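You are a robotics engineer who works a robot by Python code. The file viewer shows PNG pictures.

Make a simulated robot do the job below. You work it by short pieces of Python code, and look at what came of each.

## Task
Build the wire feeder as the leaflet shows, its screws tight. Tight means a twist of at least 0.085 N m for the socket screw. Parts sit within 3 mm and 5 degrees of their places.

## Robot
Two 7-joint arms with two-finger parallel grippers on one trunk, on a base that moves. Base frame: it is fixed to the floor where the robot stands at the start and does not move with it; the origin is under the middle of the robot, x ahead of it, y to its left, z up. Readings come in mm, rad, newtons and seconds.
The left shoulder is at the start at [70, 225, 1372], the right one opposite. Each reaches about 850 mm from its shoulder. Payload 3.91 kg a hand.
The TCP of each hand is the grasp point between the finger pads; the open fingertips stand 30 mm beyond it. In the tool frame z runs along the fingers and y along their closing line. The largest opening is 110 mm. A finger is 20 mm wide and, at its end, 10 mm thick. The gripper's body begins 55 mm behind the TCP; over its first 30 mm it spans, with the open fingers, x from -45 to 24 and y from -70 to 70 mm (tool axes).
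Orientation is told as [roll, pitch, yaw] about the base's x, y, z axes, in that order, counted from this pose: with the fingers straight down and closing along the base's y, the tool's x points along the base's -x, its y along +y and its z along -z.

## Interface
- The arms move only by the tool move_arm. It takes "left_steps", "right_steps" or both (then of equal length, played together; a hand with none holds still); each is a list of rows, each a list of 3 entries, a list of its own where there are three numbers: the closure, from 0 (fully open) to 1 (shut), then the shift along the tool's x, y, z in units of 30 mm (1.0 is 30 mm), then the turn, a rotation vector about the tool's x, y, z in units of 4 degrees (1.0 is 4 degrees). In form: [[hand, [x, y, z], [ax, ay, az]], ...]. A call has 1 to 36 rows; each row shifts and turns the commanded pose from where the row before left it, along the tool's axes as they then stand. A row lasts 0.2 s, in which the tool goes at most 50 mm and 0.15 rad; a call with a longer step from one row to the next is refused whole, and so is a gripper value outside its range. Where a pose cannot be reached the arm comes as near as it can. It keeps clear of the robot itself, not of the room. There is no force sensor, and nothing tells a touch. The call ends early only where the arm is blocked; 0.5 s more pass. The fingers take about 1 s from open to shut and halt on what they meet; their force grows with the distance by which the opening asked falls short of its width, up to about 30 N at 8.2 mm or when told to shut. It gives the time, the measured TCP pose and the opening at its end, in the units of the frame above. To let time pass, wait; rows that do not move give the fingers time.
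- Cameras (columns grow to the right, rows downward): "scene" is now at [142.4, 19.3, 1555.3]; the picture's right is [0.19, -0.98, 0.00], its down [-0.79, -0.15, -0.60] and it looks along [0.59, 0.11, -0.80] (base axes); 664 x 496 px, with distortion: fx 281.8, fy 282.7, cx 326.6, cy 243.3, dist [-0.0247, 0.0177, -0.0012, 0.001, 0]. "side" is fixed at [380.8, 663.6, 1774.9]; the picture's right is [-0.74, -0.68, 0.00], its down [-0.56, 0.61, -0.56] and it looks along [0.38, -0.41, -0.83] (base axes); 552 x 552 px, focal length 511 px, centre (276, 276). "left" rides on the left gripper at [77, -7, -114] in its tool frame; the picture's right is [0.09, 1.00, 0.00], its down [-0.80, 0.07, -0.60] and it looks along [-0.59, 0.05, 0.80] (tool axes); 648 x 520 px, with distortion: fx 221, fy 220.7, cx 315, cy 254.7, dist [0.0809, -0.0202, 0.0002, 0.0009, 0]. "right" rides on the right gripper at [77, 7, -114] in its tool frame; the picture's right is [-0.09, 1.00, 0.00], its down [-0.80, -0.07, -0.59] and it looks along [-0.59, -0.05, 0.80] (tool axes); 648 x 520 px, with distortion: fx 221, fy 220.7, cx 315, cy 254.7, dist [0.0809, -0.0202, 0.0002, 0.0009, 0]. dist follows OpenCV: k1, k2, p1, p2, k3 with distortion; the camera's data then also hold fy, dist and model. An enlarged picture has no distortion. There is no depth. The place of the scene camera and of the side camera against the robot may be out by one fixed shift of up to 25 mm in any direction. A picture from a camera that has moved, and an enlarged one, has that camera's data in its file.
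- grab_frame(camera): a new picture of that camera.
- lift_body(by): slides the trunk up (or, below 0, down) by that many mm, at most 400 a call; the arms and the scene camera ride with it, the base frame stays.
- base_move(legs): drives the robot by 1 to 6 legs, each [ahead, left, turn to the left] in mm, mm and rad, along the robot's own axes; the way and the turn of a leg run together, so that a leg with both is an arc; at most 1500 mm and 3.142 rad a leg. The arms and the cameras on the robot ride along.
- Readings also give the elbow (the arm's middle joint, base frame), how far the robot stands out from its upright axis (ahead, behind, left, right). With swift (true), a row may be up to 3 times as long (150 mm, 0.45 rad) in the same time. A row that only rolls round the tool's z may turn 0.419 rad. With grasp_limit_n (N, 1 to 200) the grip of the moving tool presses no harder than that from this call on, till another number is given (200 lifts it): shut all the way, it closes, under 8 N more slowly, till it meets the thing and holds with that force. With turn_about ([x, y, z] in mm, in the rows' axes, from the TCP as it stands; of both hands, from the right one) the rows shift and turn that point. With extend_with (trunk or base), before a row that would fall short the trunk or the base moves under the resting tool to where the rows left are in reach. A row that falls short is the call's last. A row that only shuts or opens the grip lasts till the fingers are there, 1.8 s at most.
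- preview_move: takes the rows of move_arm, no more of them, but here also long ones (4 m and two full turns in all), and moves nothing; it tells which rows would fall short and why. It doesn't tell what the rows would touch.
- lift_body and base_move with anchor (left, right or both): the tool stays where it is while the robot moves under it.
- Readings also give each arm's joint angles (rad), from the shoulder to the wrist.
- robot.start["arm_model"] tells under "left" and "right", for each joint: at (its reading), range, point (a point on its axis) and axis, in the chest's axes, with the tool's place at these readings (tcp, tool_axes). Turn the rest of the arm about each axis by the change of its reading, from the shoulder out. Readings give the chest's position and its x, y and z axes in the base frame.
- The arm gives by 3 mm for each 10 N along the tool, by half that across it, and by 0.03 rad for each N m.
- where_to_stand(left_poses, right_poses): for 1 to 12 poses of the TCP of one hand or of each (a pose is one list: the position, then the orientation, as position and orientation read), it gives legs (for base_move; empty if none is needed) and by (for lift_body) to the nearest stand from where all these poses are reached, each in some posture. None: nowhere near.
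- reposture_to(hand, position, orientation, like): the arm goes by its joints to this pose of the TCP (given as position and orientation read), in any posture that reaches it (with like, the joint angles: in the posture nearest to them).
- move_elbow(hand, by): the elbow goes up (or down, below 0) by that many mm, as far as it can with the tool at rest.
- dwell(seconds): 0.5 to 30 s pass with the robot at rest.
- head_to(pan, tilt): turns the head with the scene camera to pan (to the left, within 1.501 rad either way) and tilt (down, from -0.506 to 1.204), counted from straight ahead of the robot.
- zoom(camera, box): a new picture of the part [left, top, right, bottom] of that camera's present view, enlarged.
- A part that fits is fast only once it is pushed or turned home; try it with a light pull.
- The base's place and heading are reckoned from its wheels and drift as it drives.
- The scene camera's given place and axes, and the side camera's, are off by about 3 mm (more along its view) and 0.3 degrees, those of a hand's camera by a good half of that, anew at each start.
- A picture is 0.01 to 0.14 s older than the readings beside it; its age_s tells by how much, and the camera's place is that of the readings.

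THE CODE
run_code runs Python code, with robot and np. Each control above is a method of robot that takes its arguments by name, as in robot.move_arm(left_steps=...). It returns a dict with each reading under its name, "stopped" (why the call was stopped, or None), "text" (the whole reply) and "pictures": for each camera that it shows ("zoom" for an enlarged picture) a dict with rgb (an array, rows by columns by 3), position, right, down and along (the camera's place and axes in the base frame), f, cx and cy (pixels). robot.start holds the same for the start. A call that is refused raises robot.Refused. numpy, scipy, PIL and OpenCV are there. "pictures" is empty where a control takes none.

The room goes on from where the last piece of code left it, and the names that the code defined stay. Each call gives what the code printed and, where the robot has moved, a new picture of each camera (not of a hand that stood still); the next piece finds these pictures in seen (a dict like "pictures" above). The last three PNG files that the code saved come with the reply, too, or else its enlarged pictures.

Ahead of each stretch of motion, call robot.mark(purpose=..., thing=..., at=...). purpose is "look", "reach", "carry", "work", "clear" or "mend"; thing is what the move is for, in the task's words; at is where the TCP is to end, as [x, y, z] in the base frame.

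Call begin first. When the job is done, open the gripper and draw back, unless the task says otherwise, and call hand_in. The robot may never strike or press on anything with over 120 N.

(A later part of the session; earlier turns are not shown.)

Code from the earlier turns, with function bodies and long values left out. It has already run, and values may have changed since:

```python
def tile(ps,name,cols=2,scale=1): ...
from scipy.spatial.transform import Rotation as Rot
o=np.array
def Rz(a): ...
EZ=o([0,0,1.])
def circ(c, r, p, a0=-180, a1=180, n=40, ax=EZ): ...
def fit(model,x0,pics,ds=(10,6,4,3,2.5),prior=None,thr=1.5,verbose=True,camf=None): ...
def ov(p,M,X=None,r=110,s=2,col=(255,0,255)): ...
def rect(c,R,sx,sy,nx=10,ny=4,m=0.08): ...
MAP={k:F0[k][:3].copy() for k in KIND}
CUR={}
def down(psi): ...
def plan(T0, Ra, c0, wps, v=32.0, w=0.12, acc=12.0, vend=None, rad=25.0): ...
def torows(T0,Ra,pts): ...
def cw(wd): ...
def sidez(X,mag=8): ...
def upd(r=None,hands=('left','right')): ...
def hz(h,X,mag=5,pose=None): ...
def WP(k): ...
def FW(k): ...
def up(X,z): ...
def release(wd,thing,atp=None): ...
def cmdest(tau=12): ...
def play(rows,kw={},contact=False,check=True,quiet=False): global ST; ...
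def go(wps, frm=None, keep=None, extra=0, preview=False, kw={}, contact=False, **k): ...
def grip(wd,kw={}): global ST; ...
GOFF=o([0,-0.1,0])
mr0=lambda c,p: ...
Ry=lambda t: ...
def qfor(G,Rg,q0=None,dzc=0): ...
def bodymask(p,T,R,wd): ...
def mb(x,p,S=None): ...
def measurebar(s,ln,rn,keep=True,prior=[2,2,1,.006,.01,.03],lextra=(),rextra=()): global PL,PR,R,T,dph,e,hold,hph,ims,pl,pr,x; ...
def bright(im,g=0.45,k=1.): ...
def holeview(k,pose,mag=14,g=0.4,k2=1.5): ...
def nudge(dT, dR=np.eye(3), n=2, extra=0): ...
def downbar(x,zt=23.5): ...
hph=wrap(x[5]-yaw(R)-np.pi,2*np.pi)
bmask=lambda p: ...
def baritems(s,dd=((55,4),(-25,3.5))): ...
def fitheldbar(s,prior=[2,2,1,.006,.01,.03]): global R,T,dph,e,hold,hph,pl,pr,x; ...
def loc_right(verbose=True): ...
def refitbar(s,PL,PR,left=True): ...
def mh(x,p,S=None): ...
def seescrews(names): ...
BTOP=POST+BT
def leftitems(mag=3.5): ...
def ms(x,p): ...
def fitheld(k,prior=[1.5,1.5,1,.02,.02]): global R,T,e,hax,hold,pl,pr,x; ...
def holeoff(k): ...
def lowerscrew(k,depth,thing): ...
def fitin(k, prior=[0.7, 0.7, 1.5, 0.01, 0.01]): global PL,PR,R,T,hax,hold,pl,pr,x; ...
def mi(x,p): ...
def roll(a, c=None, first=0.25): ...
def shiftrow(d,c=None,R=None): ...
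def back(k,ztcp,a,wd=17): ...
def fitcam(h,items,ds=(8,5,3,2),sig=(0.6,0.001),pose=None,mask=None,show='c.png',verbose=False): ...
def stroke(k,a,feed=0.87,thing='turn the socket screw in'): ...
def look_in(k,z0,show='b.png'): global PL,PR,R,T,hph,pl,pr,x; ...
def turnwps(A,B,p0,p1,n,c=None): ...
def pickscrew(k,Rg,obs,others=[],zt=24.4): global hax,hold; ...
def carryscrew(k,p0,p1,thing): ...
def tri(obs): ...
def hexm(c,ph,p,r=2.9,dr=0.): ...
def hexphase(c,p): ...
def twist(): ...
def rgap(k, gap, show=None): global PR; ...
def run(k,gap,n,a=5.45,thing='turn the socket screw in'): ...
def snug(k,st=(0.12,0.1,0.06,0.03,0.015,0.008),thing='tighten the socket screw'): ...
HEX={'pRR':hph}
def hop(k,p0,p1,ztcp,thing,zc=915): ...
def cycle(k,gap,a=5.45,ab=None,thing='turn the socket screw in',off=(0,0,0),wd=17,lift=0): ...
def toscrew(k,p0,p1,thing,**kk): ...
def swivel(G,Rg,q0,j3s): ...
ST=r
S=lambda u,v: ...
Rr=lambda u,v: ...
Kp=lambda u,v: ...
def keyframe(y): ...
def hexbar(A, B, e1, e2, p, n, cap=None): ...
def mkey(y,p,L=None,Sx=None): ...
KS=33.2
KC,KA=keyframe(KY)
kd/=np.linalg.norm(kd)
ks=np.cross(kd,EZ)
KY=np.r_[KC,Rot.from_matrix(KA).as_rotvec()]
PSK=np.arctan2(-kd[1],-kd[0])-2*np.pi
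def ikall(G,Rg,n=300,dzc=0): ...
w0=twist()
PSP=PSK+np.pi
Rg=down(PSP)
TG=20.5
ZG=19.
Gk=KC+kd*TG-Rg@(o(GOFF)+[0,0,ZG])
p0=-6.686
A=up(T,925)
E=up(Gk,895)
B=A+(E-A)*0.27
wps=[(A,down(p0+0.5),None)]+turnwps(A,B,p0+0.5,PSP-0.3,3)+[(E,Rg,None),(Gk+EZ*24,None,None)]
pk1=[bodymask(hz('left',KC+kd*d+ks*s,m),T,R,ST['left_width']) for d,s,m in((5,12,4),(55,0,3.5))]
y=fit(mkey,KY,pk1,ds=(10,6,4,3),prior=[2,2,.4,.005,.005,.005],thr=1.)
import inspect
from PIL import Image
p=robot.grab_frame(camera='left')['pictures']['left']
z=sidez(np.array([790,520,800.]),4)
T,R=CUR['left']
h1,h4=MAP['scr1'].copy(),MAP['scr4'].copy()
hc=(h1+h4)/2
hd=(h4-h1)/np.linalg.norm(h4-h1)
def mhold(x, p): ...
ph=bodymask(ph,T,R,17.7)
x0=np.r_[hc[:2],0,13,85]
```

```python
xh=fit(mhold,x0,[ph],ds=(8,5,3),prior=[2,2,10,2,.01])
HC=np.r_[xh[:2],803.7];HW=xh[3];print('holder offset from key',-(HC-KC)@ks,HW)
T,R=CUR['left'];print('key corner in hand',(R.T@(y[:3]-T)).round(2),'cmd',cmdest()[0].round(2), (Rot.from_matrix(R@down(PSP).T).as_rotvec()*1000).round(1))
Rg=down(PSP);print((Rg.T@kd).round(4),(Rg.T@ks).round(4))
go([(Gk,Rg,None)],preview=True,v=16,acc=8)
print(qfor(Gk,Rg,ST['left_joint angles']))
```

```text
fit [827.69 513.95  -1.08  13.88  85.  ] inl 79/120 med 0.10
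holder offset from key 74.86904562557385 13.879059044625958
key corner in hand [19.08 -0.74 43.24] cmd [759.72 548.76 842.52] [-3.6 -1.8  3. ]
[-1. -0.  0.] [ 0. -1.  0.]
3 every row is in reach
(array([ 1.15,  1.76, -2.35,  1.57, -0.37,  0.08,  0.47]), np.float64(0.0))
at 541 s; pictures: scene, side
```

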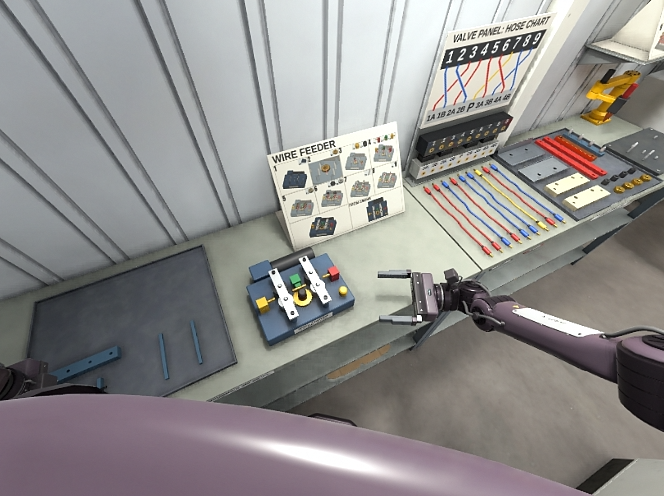

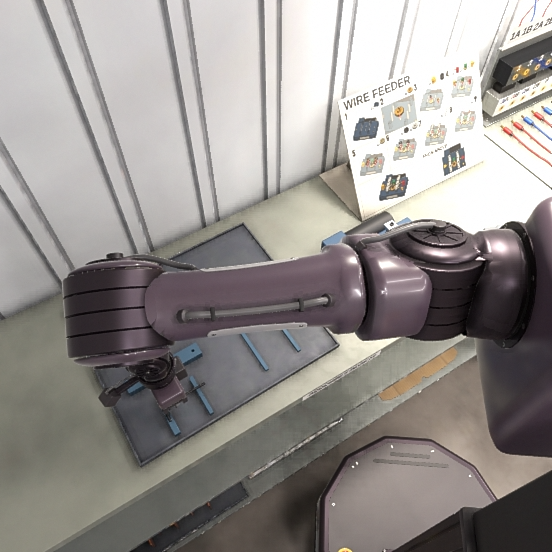

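```python
robot.mark(purpose='reach',thing='hex key',at=Gk.tolist())
go([(Gk,Rg,cw(14))],v=16,acc=8)
T,R=CUR['left']
pk=bodymask(hz('left',KC+kd*8+ks*8,4),T,R,ST['left_width'])
y=fit(mkey,KY,[pk],ds=(10,6,4),prior=[2,2,.3,.002,.002,.02])
print('key corner in hand',(R.T@(y[:3]-T)).round(2))
Image.fromarray(ov(pk,mkey(y,pk),X=KC+kd*8+ks*8,r=300,s=1.5)).save('a.png')
```

```text
left [759.18 546.85 818.67] [-0.001 -0.003 -1.821] w 14.4 q [0.997, 1.758, -2.239, 1.593, -0.332, 0.082, 0.496] chest z 1337.4 t 543.0 
  rows 3 actual-cmd [-0.13 -1.27 -0.14] [-2.4  1.1 -0.2]
  miss [-0.18 -1.7  -0.28]
  fit [764.76 568.06 799.44   1.93  -2.48  -0.04] inl 40/88 med 0.60
key corner in hand [21.99  0.17 19.17]
at 543 s; pictures: scene, left, side, a.png
```

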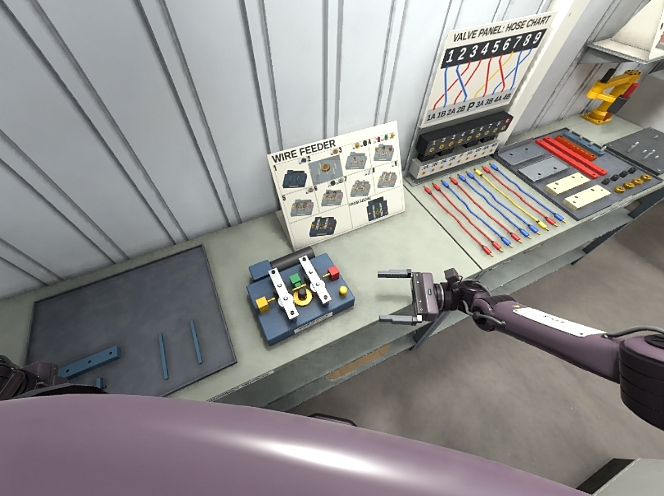

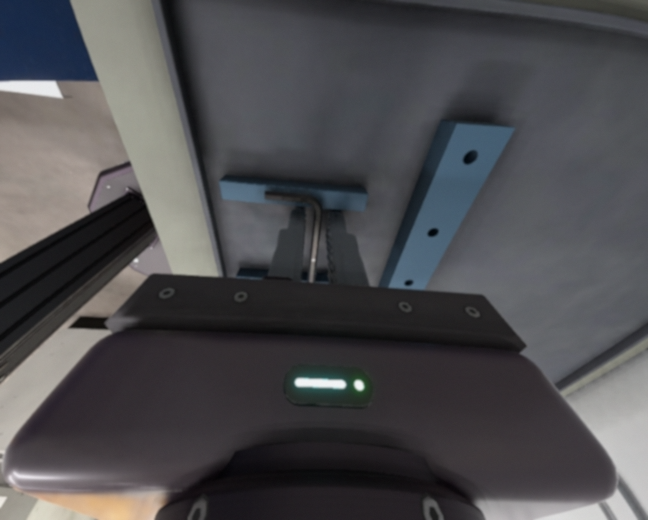

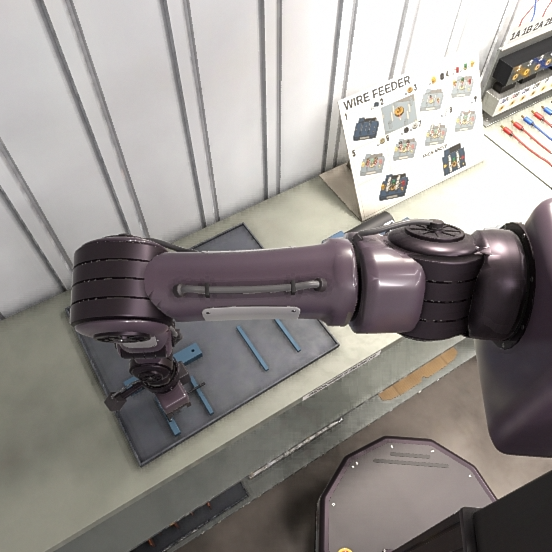

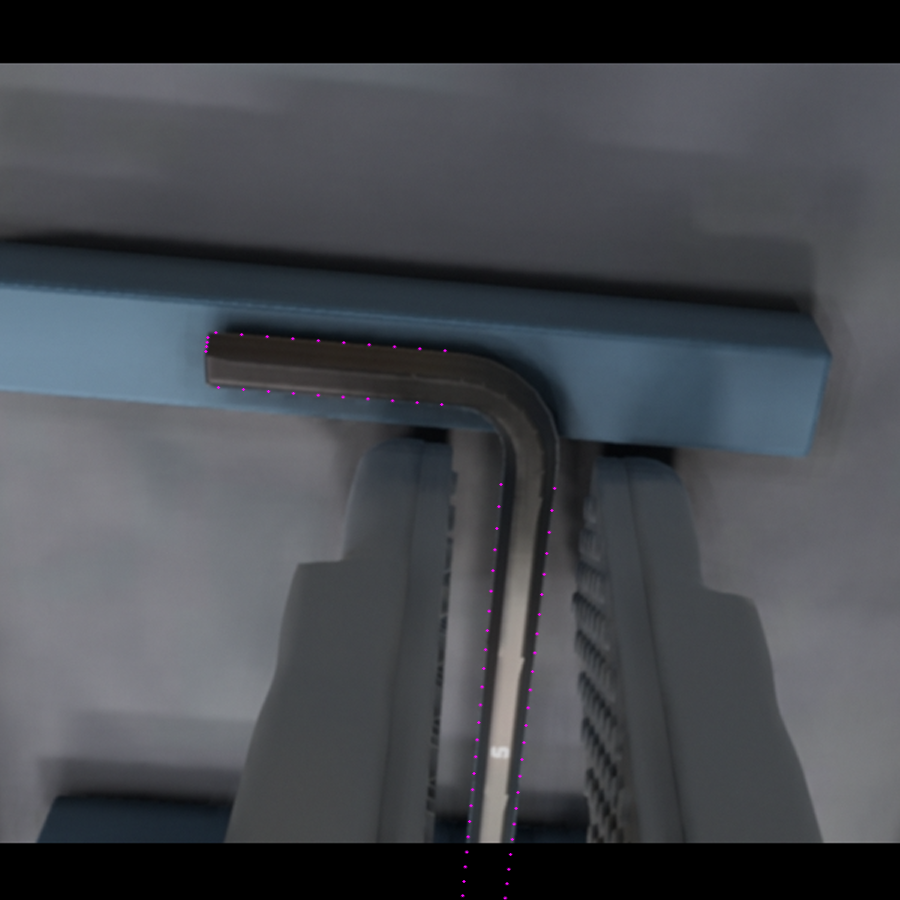

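```python
grip(0,{'grasp_limit_n':18})
T,R=CUR['left']
def keyinhand(y0,mag=4,prior=[1,1,1,.05,.05,.05],ds=(10,6,4),show='a.png',pose=None,X=None):
    T,R=pose or CUR['left'];c,A=keyframe(y0);X=c+A[:,0]*6+A[:,1]*10 if X is None else X
    pk=bodymask(hz('left',X,mag,(T,R)),T,R,ST['left_width'])
    y=fit(mkey,y0,[pk],ds=ds,prior=prior);c,A=keyframe(y)
    print('key corner in hand',(R.T@(c-T)).round(2),'long',(R.T@A[:,0]).round(3),'short',(R.T@A[:,1]).round(3))
    q=dict(pk);q['rgb']=bright(pk['rgb'],.7,1.2)
    if show:Image.fromarray(ov(q,mkey(y,pk),X=X,r=280,s=1.6)).save(show)
    return y,pk
y,pk=keyinhand(y,prior=[1,1,.3,.02,.02,.02])
```

```text
left [758.62 547.38 818.  ] [-0.003  0.004 -1.819] w 5.2 q [0.995, 1.758, -2.234, 1.599, -0.34, 0.073, 0.497] chest z 1337.4 t 544.5 
  fit [764.25 567.97 799.34   1.92  -2.49  -0.05] inl 24/88 med 0.26
key corner in hand [21.27  0.44 18.74] long [-1.    -0.009  0.013] short [ 0.009 -1.    -0.022]
at 545 s; pictures: scene, left, side, a.png
```

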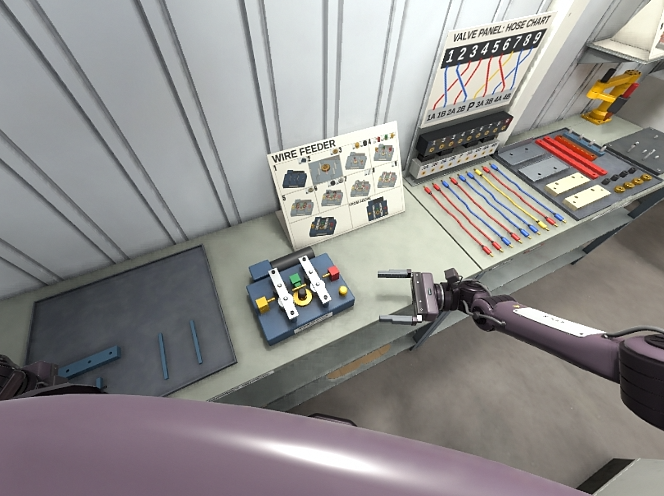

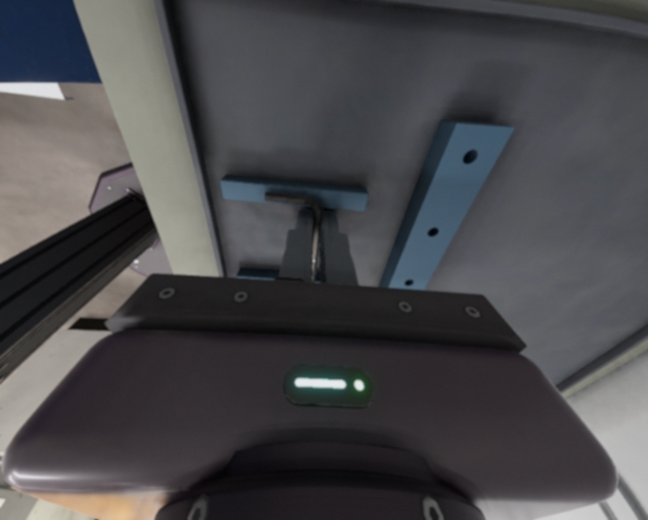

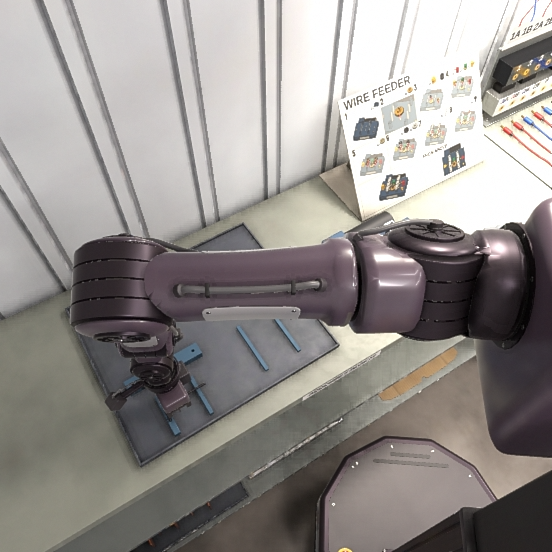

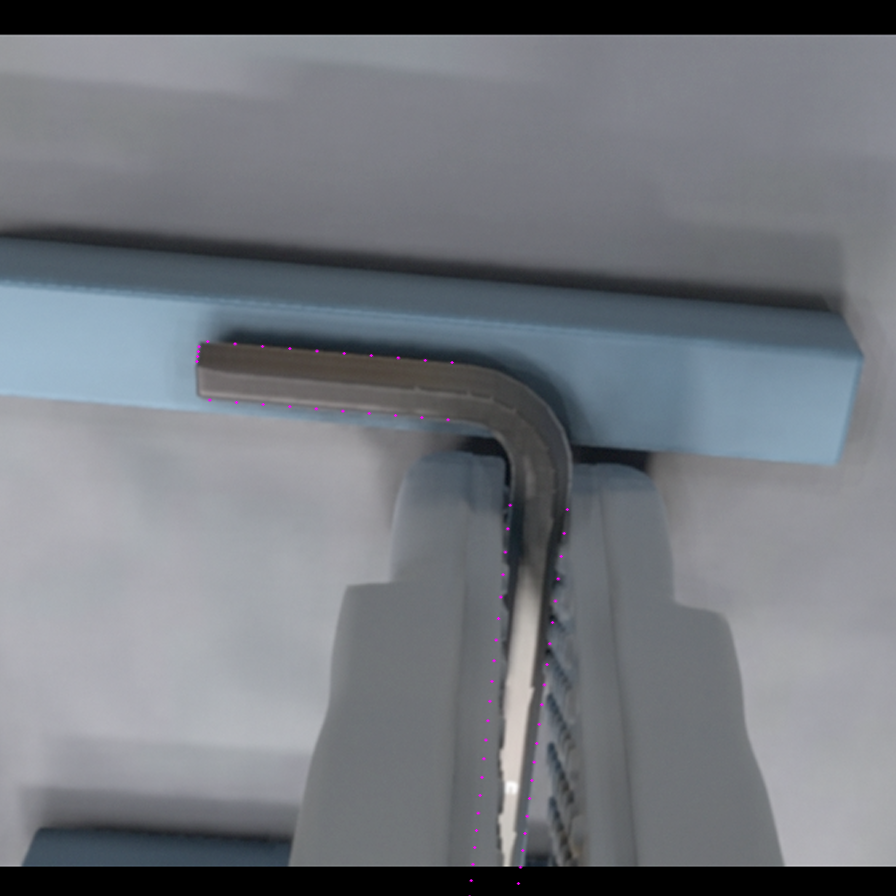

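```python
Uv=-ks;WALL=-(HC-KC)@ks+HW
KH=o([21.3,0.,19.])   # key corner in hand
def Rroll(rho): return Rot.from_rotvec(Rg[:,0]*0+np.cross(-EZ,Uv)*rho).as_matrix()@Rg
print((Rroll(np.radians(35))[:,2]@Uv),Rroll(np.radians(35))[:,2]@EZ)
def kpose(t,U,z,rho,kh=None):
    R=Rroll(np.radians(rho));c=KC+kd*t+Uv*U;c[2]=z
    return c-R@(KH if kh is None else kh),R
for t in(0,40,70,100):
    q=ST['left_joint angles']
    for U,z,rho in[(60,835,15),(122,838,35),(120,811,35),(107,822,19),(91.3,827,0)]:
        G,R=kpose(t,U,z,rho);q,e=qfor(G,R,q);print(t,U,z,rho,G.round(0),q,e)
print([j['range'] for j in robot.start['arm_model']['left']['joints']] if 'joints' in robot.start['arm_model']['left'] else robot.start['arm_model']['left'].keys())
```

```text
0.573576436351046 -0.8191520442889919
0 60 835 15 [812. 534. 853.] [ 1.04  1.88 -2.19  1.66 -0.2  -0.04  0.42] 0.0
0 122 838 35 [867. 520. 854.] [ 1.1   1.78 -2.43  1.59  0.29 -0.19  0.43] 0.0
0 120 811 35 [865. 521. 827.] [ 1.07  1.63 -2.54  1.49  0.41 -0.23  0.55] 0.0
0 107 822 19 [857. 523. 840.] [ 1.15  1.78 -2.3   1.53 -0.14 -0.02  0.45] 0.0
0 91.3 827 0 [848. 525. 846.] [ 1.15  1.68 -2.13  1.37 -0.6   0.21  0.43] 0.0
40 60 835 15 [803. 495. 853.] [ 1.05  1.86 -2.16  1.75 -0.25 -0.13  0.46] 0.0
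40 122 838 35 [857. 482. 854.] [ 1.08  1.76 -2.36  1.68  0.25 -0.29  0.42] 0.0
40 120 811 35 [855. 482. 827.] [ 1.07  1.63 -2.46  1.59  0.35 -0.32  0.51] 0.0
40 107 822 19 [847. 484. 840.] [ 1.16  1.76 -2.26  1.62 -0.19 -0.12  0.48] 0.0
40 91.3 827 0 [838. 486. 846.] [ 1.19  1.67 -2.11  1.46 -0.65  0.12  0.49] 0.0
70 60 835 15 [795. 466. 853.] [ 1.07  1.84 -2.14  1.8  -0.28 -0.2   0.49] 0.0
70 122 838 35 [849. 452. 854.] [ 1.07  1.74 -2.32  1.74  0.22 -0.37  0.42] 0.0
70 120 811 35 [847. 453. 827.] [ 1.05  1.62 -2.4   1.65  0.31 -0.38  0.5 ] 0.0
70 107 822 19 [839. 455. 840.] [ 1.16  1.74 -2.22  1.67 -0.22 -0.19  0.51] 0.0
70 91.3 827 0 [830. 457. 846.] [ 1.2   1.65 -2.1   1.52 -0.68  0.07  0.54] 0.0
100 60 835 15 [788. 437. 853.] [ 1.08  1.81 -2.12  1.85 -0.32 -0.27  0.54] 0.0
100 122 838 35 [842. 423. 854.] [ 1.05  1.71 -2.27  1.78  0.19 -0.44  0.44] 0.0
100 120 811 35 [840. 424. 827.] [ 1.02  1.6  -2.34  1.7   0.27 -0.45  0.5 ] 0.0
100 107 822 19 [832. 426. 840.] [ 1.14  1.7  -2.18  1.72 -0.25 -0.25  0.55] 0.0
100 91.3 827 0 [823. 428. 846.] [ 1.2   1.62 -2.07  1.57 -0.7   0.02  0.6 ] 0.0
dict_keys(['at', 'range', 'point', 'axis', 'slides', 'tcp', 'tool_axes'])
at 545 s; pictures: none, as the robot has not moved
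```

```python
TT=85.
def arcU(phi):return WALL+KS*np.cos(np.radians(phi))+2.5*np.sin(np.radians(phi))
wp=[kpose(4,2,828,0)+(None,),kpose(TT,arcU(35)+9,842,35)+(None,),kpose(TT,arcU(35)+3,811.5,35)+(None,)]
T0,Ra=cmdest();pts=plan(T0,Ra,1.,wp,v=30,acc=10,vend=5,rad=[15,14])
for T,R,c in pts:
    cc=T+R@KH;tip=cc-R[:,1]*KS;f=T+R@o([0,-13.5,30])
    print('tip U %.1f z %.1f t %.1f | finger U %.1f z %.1f'%((tip-KC)@Uv-WALL,tip[2],(tip-KC)@kd,(f-KC)@Uv-WALL,f[2]))
print(robot.preview_move(left_steps=torows(T0,Ra,pts))['text'])
```

```text
tip U -121.3 z 807.0 t 0.7 | finger U -101.6 z 796.0
tip U -118.4 z 823.0 t 4.5 | finger U -98.7 z 812.0
tip U -100.1 z 826.6 t 16.7 | finger U -79.5 z 817.5
tip U -75.3 z 825.1 t 32.4 | finger U -53.8 z 818.5
tip U -50.2 z 824.0 t 48.1 | finger U -28.0 z 820.0
tip U -25.8 z 823.3 t 63.0 | finger U -3.3 z 821.8
tip U -5.3 z 823.0 t 75.5 | finger U 17.3 z 823.7
tip U 7.3 z 818.7 t 83.3 | finger U 29.7 z 820.9
tip U 7.0 z 805.3 t 85.0 | finger U 29.4 z 807.6
tip U 5.2 z 796.5 t 85.0 | finger U 27.7 z 798.8
tip U 4.4 z 792.5 t 85.0 | finger U 26.9 z 794.7
every row is in reach
at 545 s; pictures: scene, side
```

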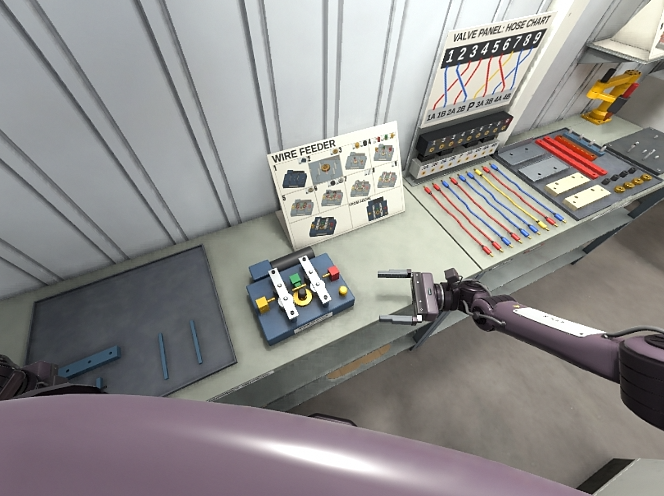

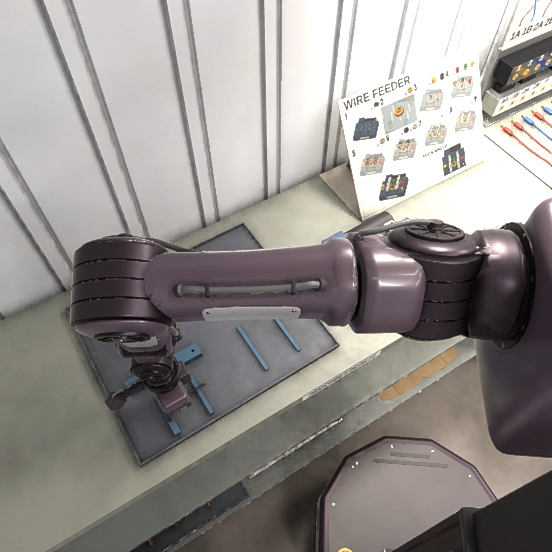

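```python
wp=[kpose(4,2,828,0)+(None,),kpose(TT,arcU(35)+7,840,35)+(None,),kpose(TT,arcU(35)+4,821,35)+(None,)]
robot.mark(purpose='carry',thing='hex key (to the holder, to swing its short arm down)',at=wp[-1][0].tolist())
go(wp,v=30,acc=10,vend=6,rad=[15,14])
T,R=CUR['left']
def keyy(T,R,kh,th,pitch=0.):
    # key with its corner at kh in the hand, short arm th below the tool's -y
    d=o([-1.,0,0]);s=o([0,-np.cos(th),np.sin(th)]);A=Ry(pitch)@np.c_[d,s,np.cross(d,s)]
    return np.r_[T+R@kh,Rot.from_matrix(R@A).as_rotvec()]
y,pk=keyinhand(keyy(T,R,KH,0),prior=[1,1,1,.1,.1,.1])
```

```text
left [844.71 438.18 836.85] [ 0.605 -0.001 -1.819] w 5.2 q [0.894, 1.642, -2.213, 1.71, 0.279, -0.419, 0.487] chest z 1340.3 t 547.0 
  rows 11 actual-cmd [-0.28  0.04  0.31] [0.1 4.6 1.9]
  miss [-0.37  0.07  0.29]
  fit [860.55 455.76 821.2   -1.65   2.06  -0.6 ] inl 32/88 med 0.05
key corner in hand [20.94  0.19 19.14] long [-0.997  0.001  0.083] short [-0.    -1.     0.012]
at 547 s; pictures: scene, left, side, a.png
```

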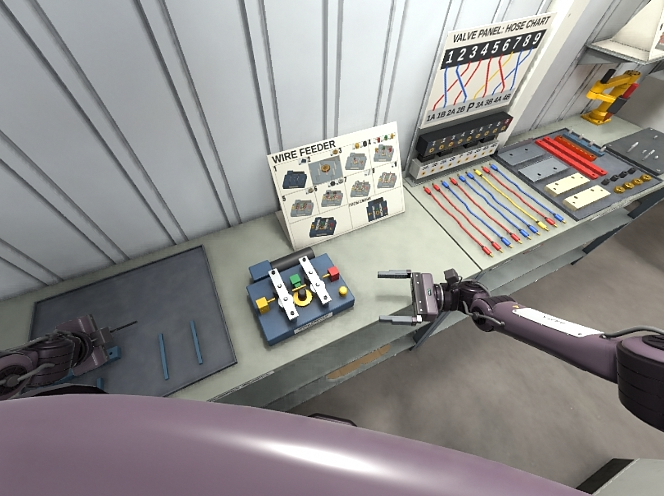

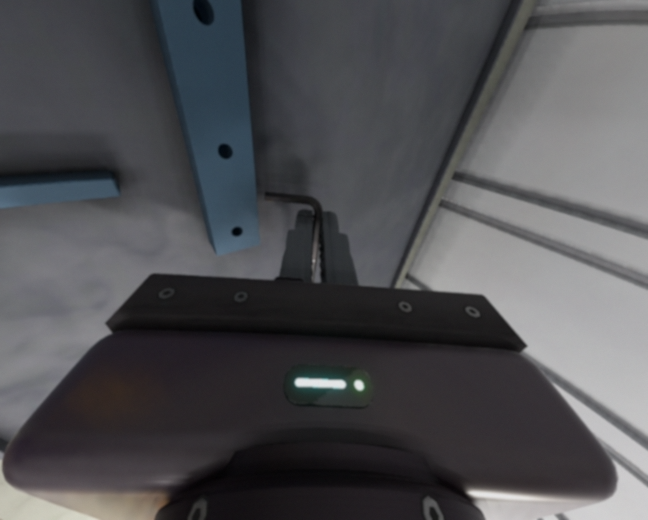

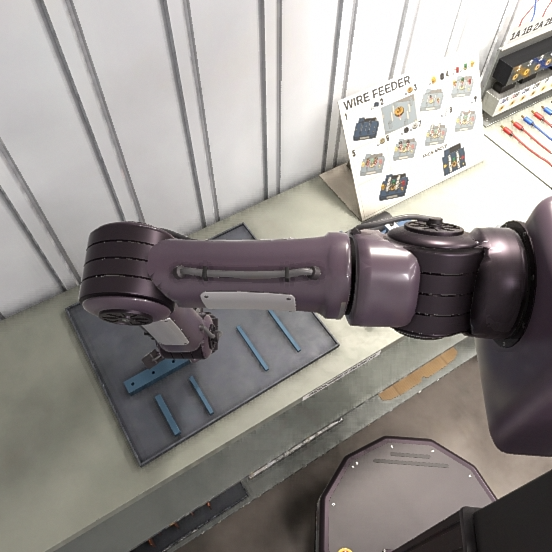

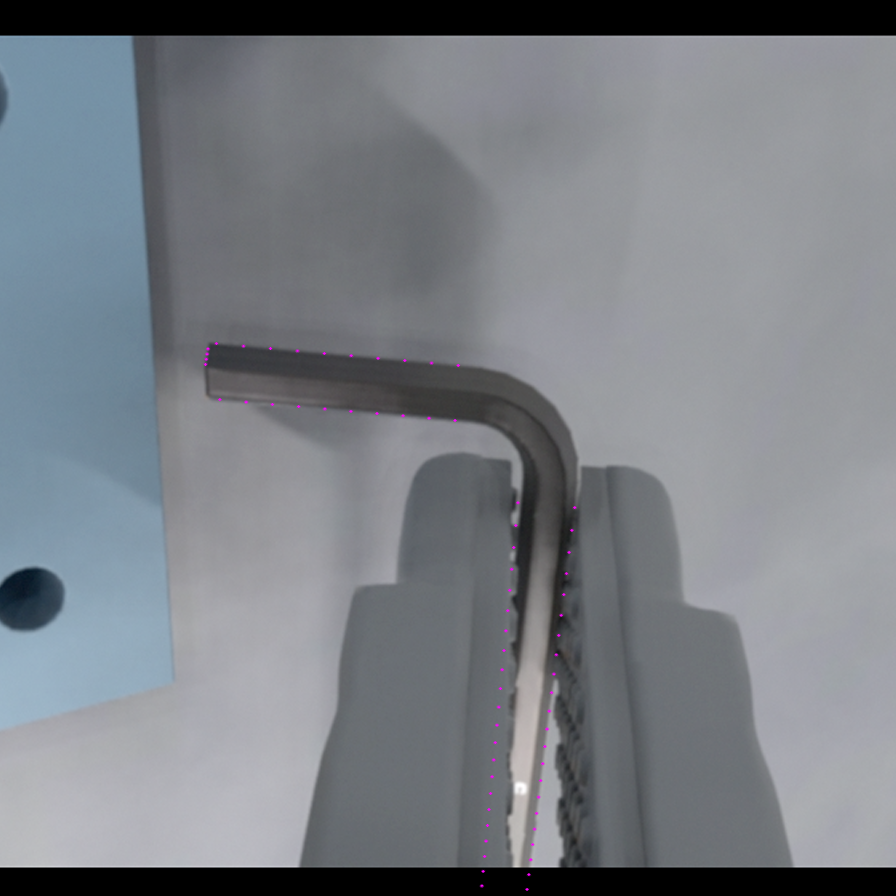

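```python
def arcpose(phi,rho,dU=0.,zt=792.5):
    pr=(phi-35)/55.
    return kpose(TT,arcU(phi)+dU,zt+KS*np.sin(np.radians(phi))+2*pr,rho)
T0,Ra=cmdest()
path=[kpose(TT,arcU(35)+3,815,35),kpose(TT,arcU(35)+1,812,35)]
for phi,rho in[(36,33),(38,29),(41,24),(44,19),(48,13),(53,8),(58,4),(63,1),(66,0)]:path.append(arcpose(phi,rho,-0.7))
pts=[(a,b,1.) for a,b in path]
robot.mark(purpose='work',thing='hex key (swing its short arm down in the pads)',at=pts[-1][0].tolist())
play(torows(T0,Ra,pts),contact=True)
T,R=CUR['left']
y,pk=keyinhand(keyy(T,R,KH,np.radians(66)),prior=[1,1,1,.1,.1,.1],ds=(16,10,6,4))
```

```text
left [839.25 437.65 842.76] [ 0.004  0.001 -1.824] w 4.8 q [1.04, 1.602, -1.937, 1.508, -0.67, 0.059, 0.576] chest z 1340.3 t 549.5 
  rows 11 actual-cmd [ 0.61 -2.1  -0.2 ] [ 0.2 -4.2 -3.2]
  fit [845.71 457.89 822.64  -1.36   1.79  -1.12] inl 20/88 med 0.56
key corner in hand [21.19  1.1  20.15] long [-0.999 -0.028 -0.021] short [-0.006 -0.455  0.89 ]
at 550 s; pictures: scene, left, side, a.png
```

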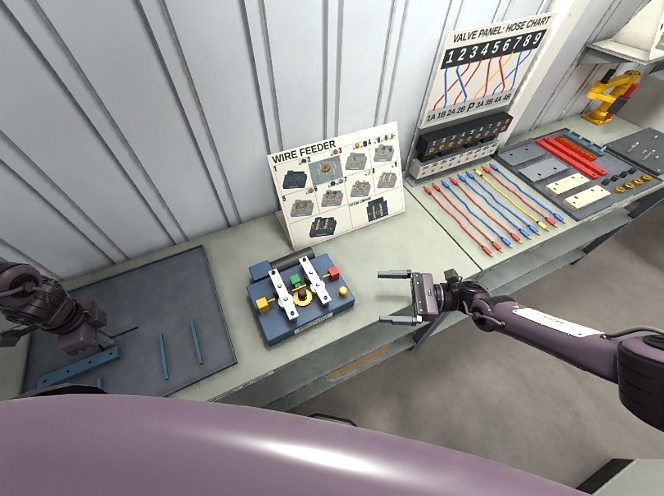

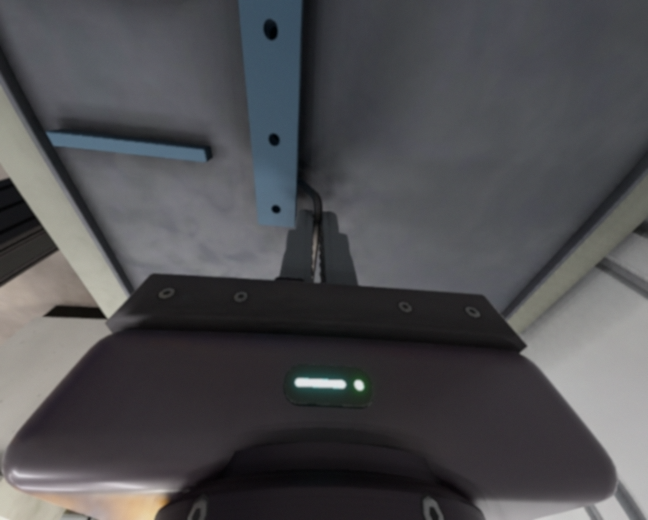

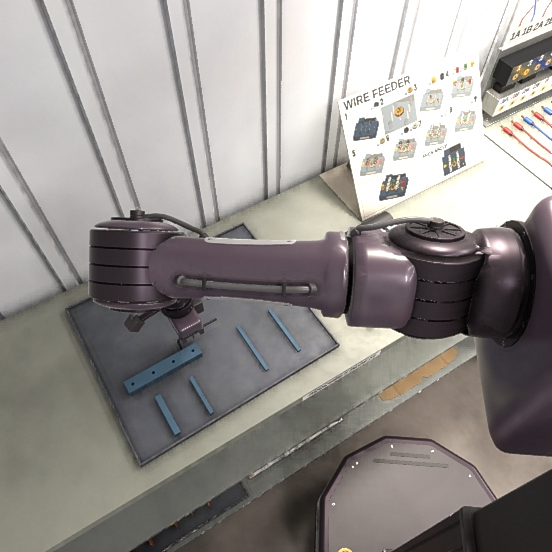

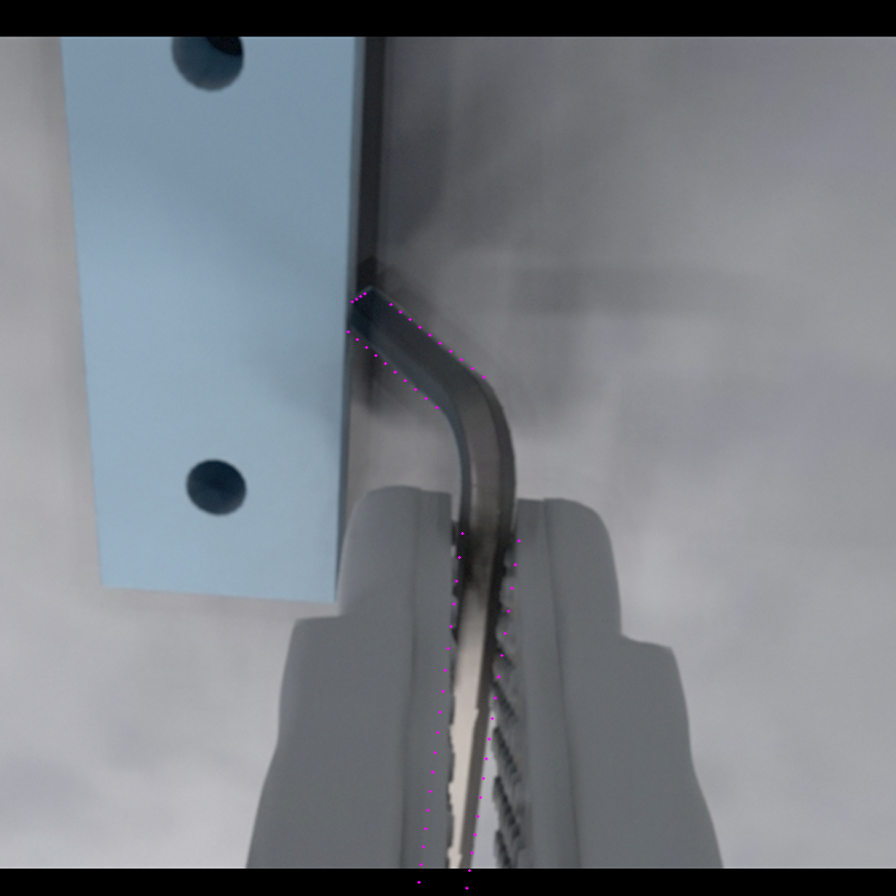

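```python
T0,Ra=cmdest()
pts=[arcpose(phi,0,-0.9)+(1.,) for phi in(72,78,84,88,90)]
robot.mark(purpose='work',thing='hex key (swing its short arm down in the pads)',at=pts[-1][0].tolist())
play(torows(T0,Ra,pts),contact=True)
T,R=CUR['left']
y,pk=keyinhand(keyy(T,R,KH+o([0,0,1]),np.radians(90)),prior=[1,1,1,.1,.1,.1],ds=(16,10,6,4),mag=5)
```

```text
left [826.8  442.58 844.96] [ 0.006  0.001 -1.826] w 4.4 q [1.03, 1.639, -1.939, 1.562, -0.654, 0.037, 0.578] chest z 1340.3 t 551.0 
  rows 5 actual-cmd [ 1.23 -0.51 -1.74] [-0.3 -6.2 -5.2]
  fit [832.17 462.6  824.91  -1.13   1.31  -1.26] inl 18/88 med 0.49
key corner in hand [20.7   0.02 20.08] long [-0.989  0.142  0.038] short [ 0.036 -0.016  0.999]
at 551 s; pictures: scene, left, side, a.png
```

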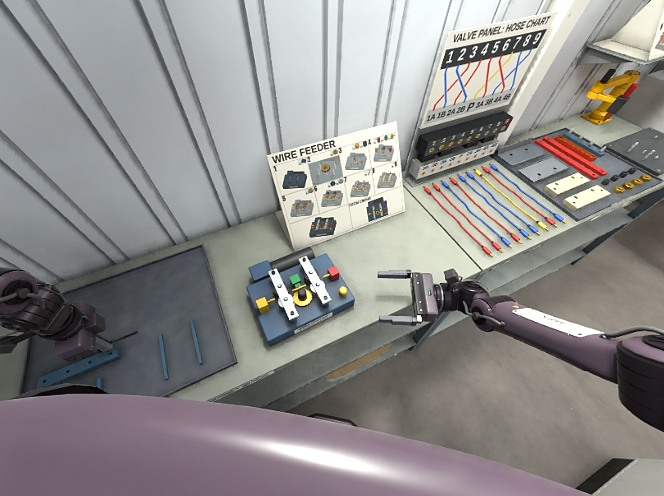

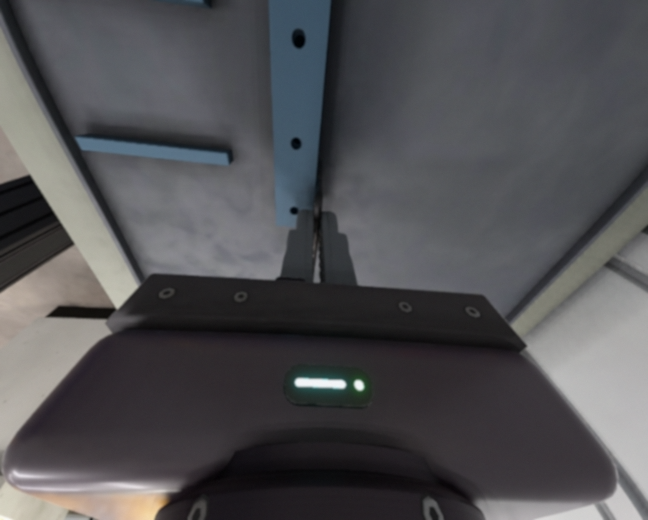

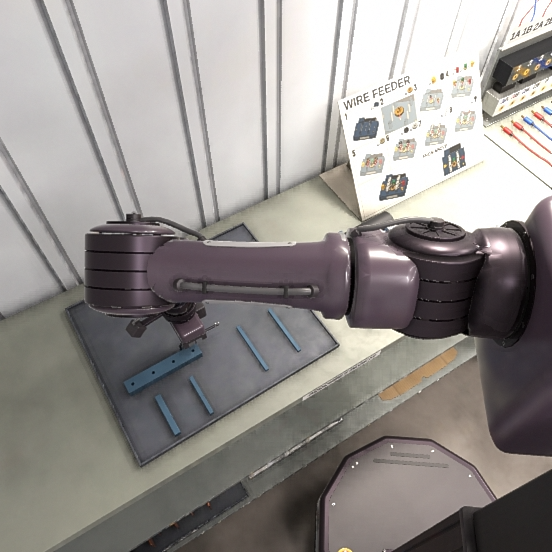

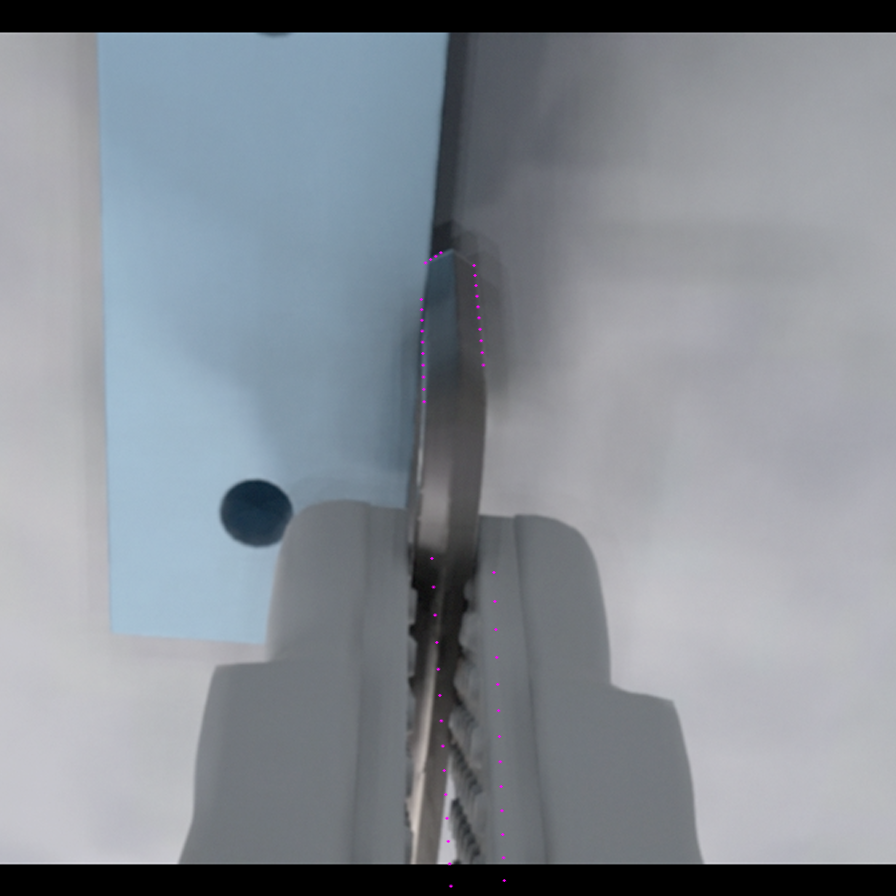

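```python
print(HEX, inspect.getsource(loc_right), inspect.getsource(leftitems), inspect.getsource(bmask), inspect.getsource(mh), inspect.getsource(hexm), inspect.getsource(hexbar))
TIPH=o([21.8,-0.4,53.2])
HT=BTOP+6
def tippose(k,dz,psi,tip=None,tilt=np.eye(3)):
    R=down(psi)@tilt;return up(FW(k),HT+dz)-R@(TIPH if tip is None else tip),R
ps0=np.radians(-2-120+4)
G,R1=tippose('pRL',9,ps0)
T0,Ra=cmdest()
wp=[(T0+Uv*6+EZ*36,None,None),(up(G+(T0-G)*0.12,G[2]+24),R1,None),(G,R1,None)]
go(wp,preview=True,v=42,acc=12,vend=6,rad=[20,25])
print(qfor(G,R1))
```

```text
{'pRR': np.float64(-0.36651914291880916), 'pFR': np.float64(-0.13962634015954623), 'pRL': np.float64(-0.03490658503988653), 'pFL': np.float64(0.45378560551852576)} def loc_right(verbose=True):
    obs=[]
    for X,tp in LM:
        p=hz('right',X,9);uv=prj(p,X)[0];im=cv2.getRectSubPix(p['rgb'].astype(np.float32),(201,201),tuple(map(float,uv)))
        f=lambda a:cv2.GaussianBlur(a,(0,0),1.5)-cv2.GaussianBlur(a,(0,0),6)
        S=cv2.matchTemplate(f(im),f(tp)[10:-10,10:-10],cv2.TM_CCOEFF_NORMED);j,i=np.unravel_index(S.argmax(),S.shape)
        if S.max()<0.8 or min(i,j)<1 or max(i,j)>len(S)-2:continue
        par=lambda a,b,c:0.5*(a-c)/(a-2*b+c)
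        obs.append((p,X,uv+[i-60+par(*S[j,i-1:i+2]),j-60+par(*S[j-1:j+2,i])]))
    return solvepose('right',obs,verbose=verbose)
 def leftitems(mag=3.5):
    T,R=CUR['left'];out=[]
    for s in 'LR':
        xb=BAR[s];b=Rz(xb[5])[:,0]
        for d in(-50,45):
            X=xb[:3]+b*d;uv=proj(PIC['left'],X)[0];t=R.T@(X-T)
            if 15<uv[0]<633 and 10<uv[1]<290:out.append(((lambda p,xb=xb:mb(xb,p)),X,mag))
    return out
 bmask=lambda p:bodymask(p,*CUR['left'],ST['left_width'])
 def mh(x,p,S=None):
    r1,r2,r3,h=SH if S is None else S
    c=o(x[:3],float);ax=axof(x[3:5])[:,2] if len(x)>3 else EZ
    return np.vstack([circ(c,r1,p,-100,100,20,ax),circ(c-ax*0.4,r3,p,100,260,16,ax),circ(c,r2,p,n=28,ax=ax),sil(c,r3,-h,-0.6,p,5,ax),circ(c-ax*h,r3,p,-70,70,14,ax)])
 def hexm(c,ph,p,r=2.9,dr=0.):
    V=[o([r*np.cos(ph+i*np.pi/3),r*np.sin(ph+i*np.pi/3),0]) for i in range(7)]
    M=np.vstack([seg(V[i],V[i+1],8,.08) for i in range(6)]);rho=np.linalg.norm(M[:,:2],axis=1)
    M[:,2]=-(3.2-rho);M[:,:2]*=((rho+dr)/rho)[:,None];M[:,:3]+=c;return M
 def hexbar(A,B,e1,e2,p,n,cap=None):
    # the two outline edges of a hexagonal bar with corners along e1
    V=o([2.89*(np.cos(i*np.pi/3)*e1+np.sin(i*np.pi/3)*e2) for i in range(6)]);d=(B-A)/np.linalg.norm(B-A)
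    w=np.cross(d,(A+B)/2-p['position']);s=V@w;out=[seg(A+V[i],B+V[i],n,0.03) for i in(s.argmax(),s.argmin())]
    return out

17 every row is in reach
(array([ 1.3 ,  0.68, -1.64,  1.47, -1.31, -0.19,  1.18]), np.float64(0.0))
at 551 s; pictures: scene, side
```

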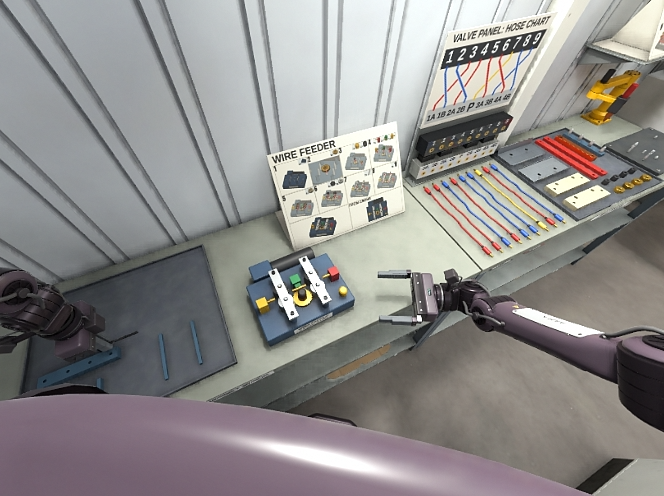

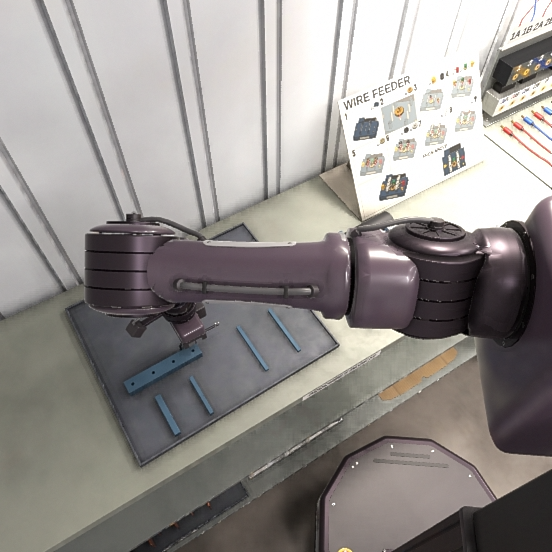

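```python
wp=[(T0+Uv*6+EZ*36,None,None),(up(G+(T0-G)*0.22,G[2]+18),R1,None),(G+EZ*14,None,None),(G,R1,None)]
robot.mark(purpose='carry',thing='hex key to the rear left socket screw',at=G.tolist())
go(wp,v=42,acc=12,vend=6,rad=[20,40,20])
upd(ST)
PL=fitcam('left',leftitems(),mask=bmask,show='c.png');T,R=PL
print('vision - reading',(T-CUR['left'][0]).round(2),(Rot.from_matrix(R@CUR['left'][1].T).as_rotvec()*1000).round(1))
PR=loc_right()
tp=T+R@TIPH
pl=hz('left',tp,9,PL);pr=hz('right',tp+EZ*12,5,PR)
yk=keyy(T,R,o([20.7,0,20.1]),np.radians(89),0.03)
b=lambda p:dict(p,rgb=bright(p['rgb'],.7,1.2))
tile([ov(b(pl),mkey(yk,pl),X=tp,r=260,s=1.3),ov(b(pr),mkey(yk,pr),X=tp+EZ*12,r=260,s=1.3)],'a.png')
```

```text
left [696.47  10.75 933.44] [ 0.001  0.    -2.06 ] w 4.0 q [1.354, 0.688, -1.724, 1.508, -1.265, -0.152, 1.216] chest z 1342.0 t 555.4 
  rows 17 actual-cmd [ 0.1   0.23 -0.38] [-0.5 -0.7 -0.4]
  miss [ 0.11  0.28 -0.58]
vision - reading [-0.23  0.12 -0.75] [ 0.2 -0.   0.7]
  pose right [ 0.56  0.01 -0.69 -0.4   0.25 -0.87] res [0.2 0.4 0.2 0.5 0.4 0.2 0.4 0.4 1. ]
at 555 s; pictures: scene, left, side, c.png, a.png
```

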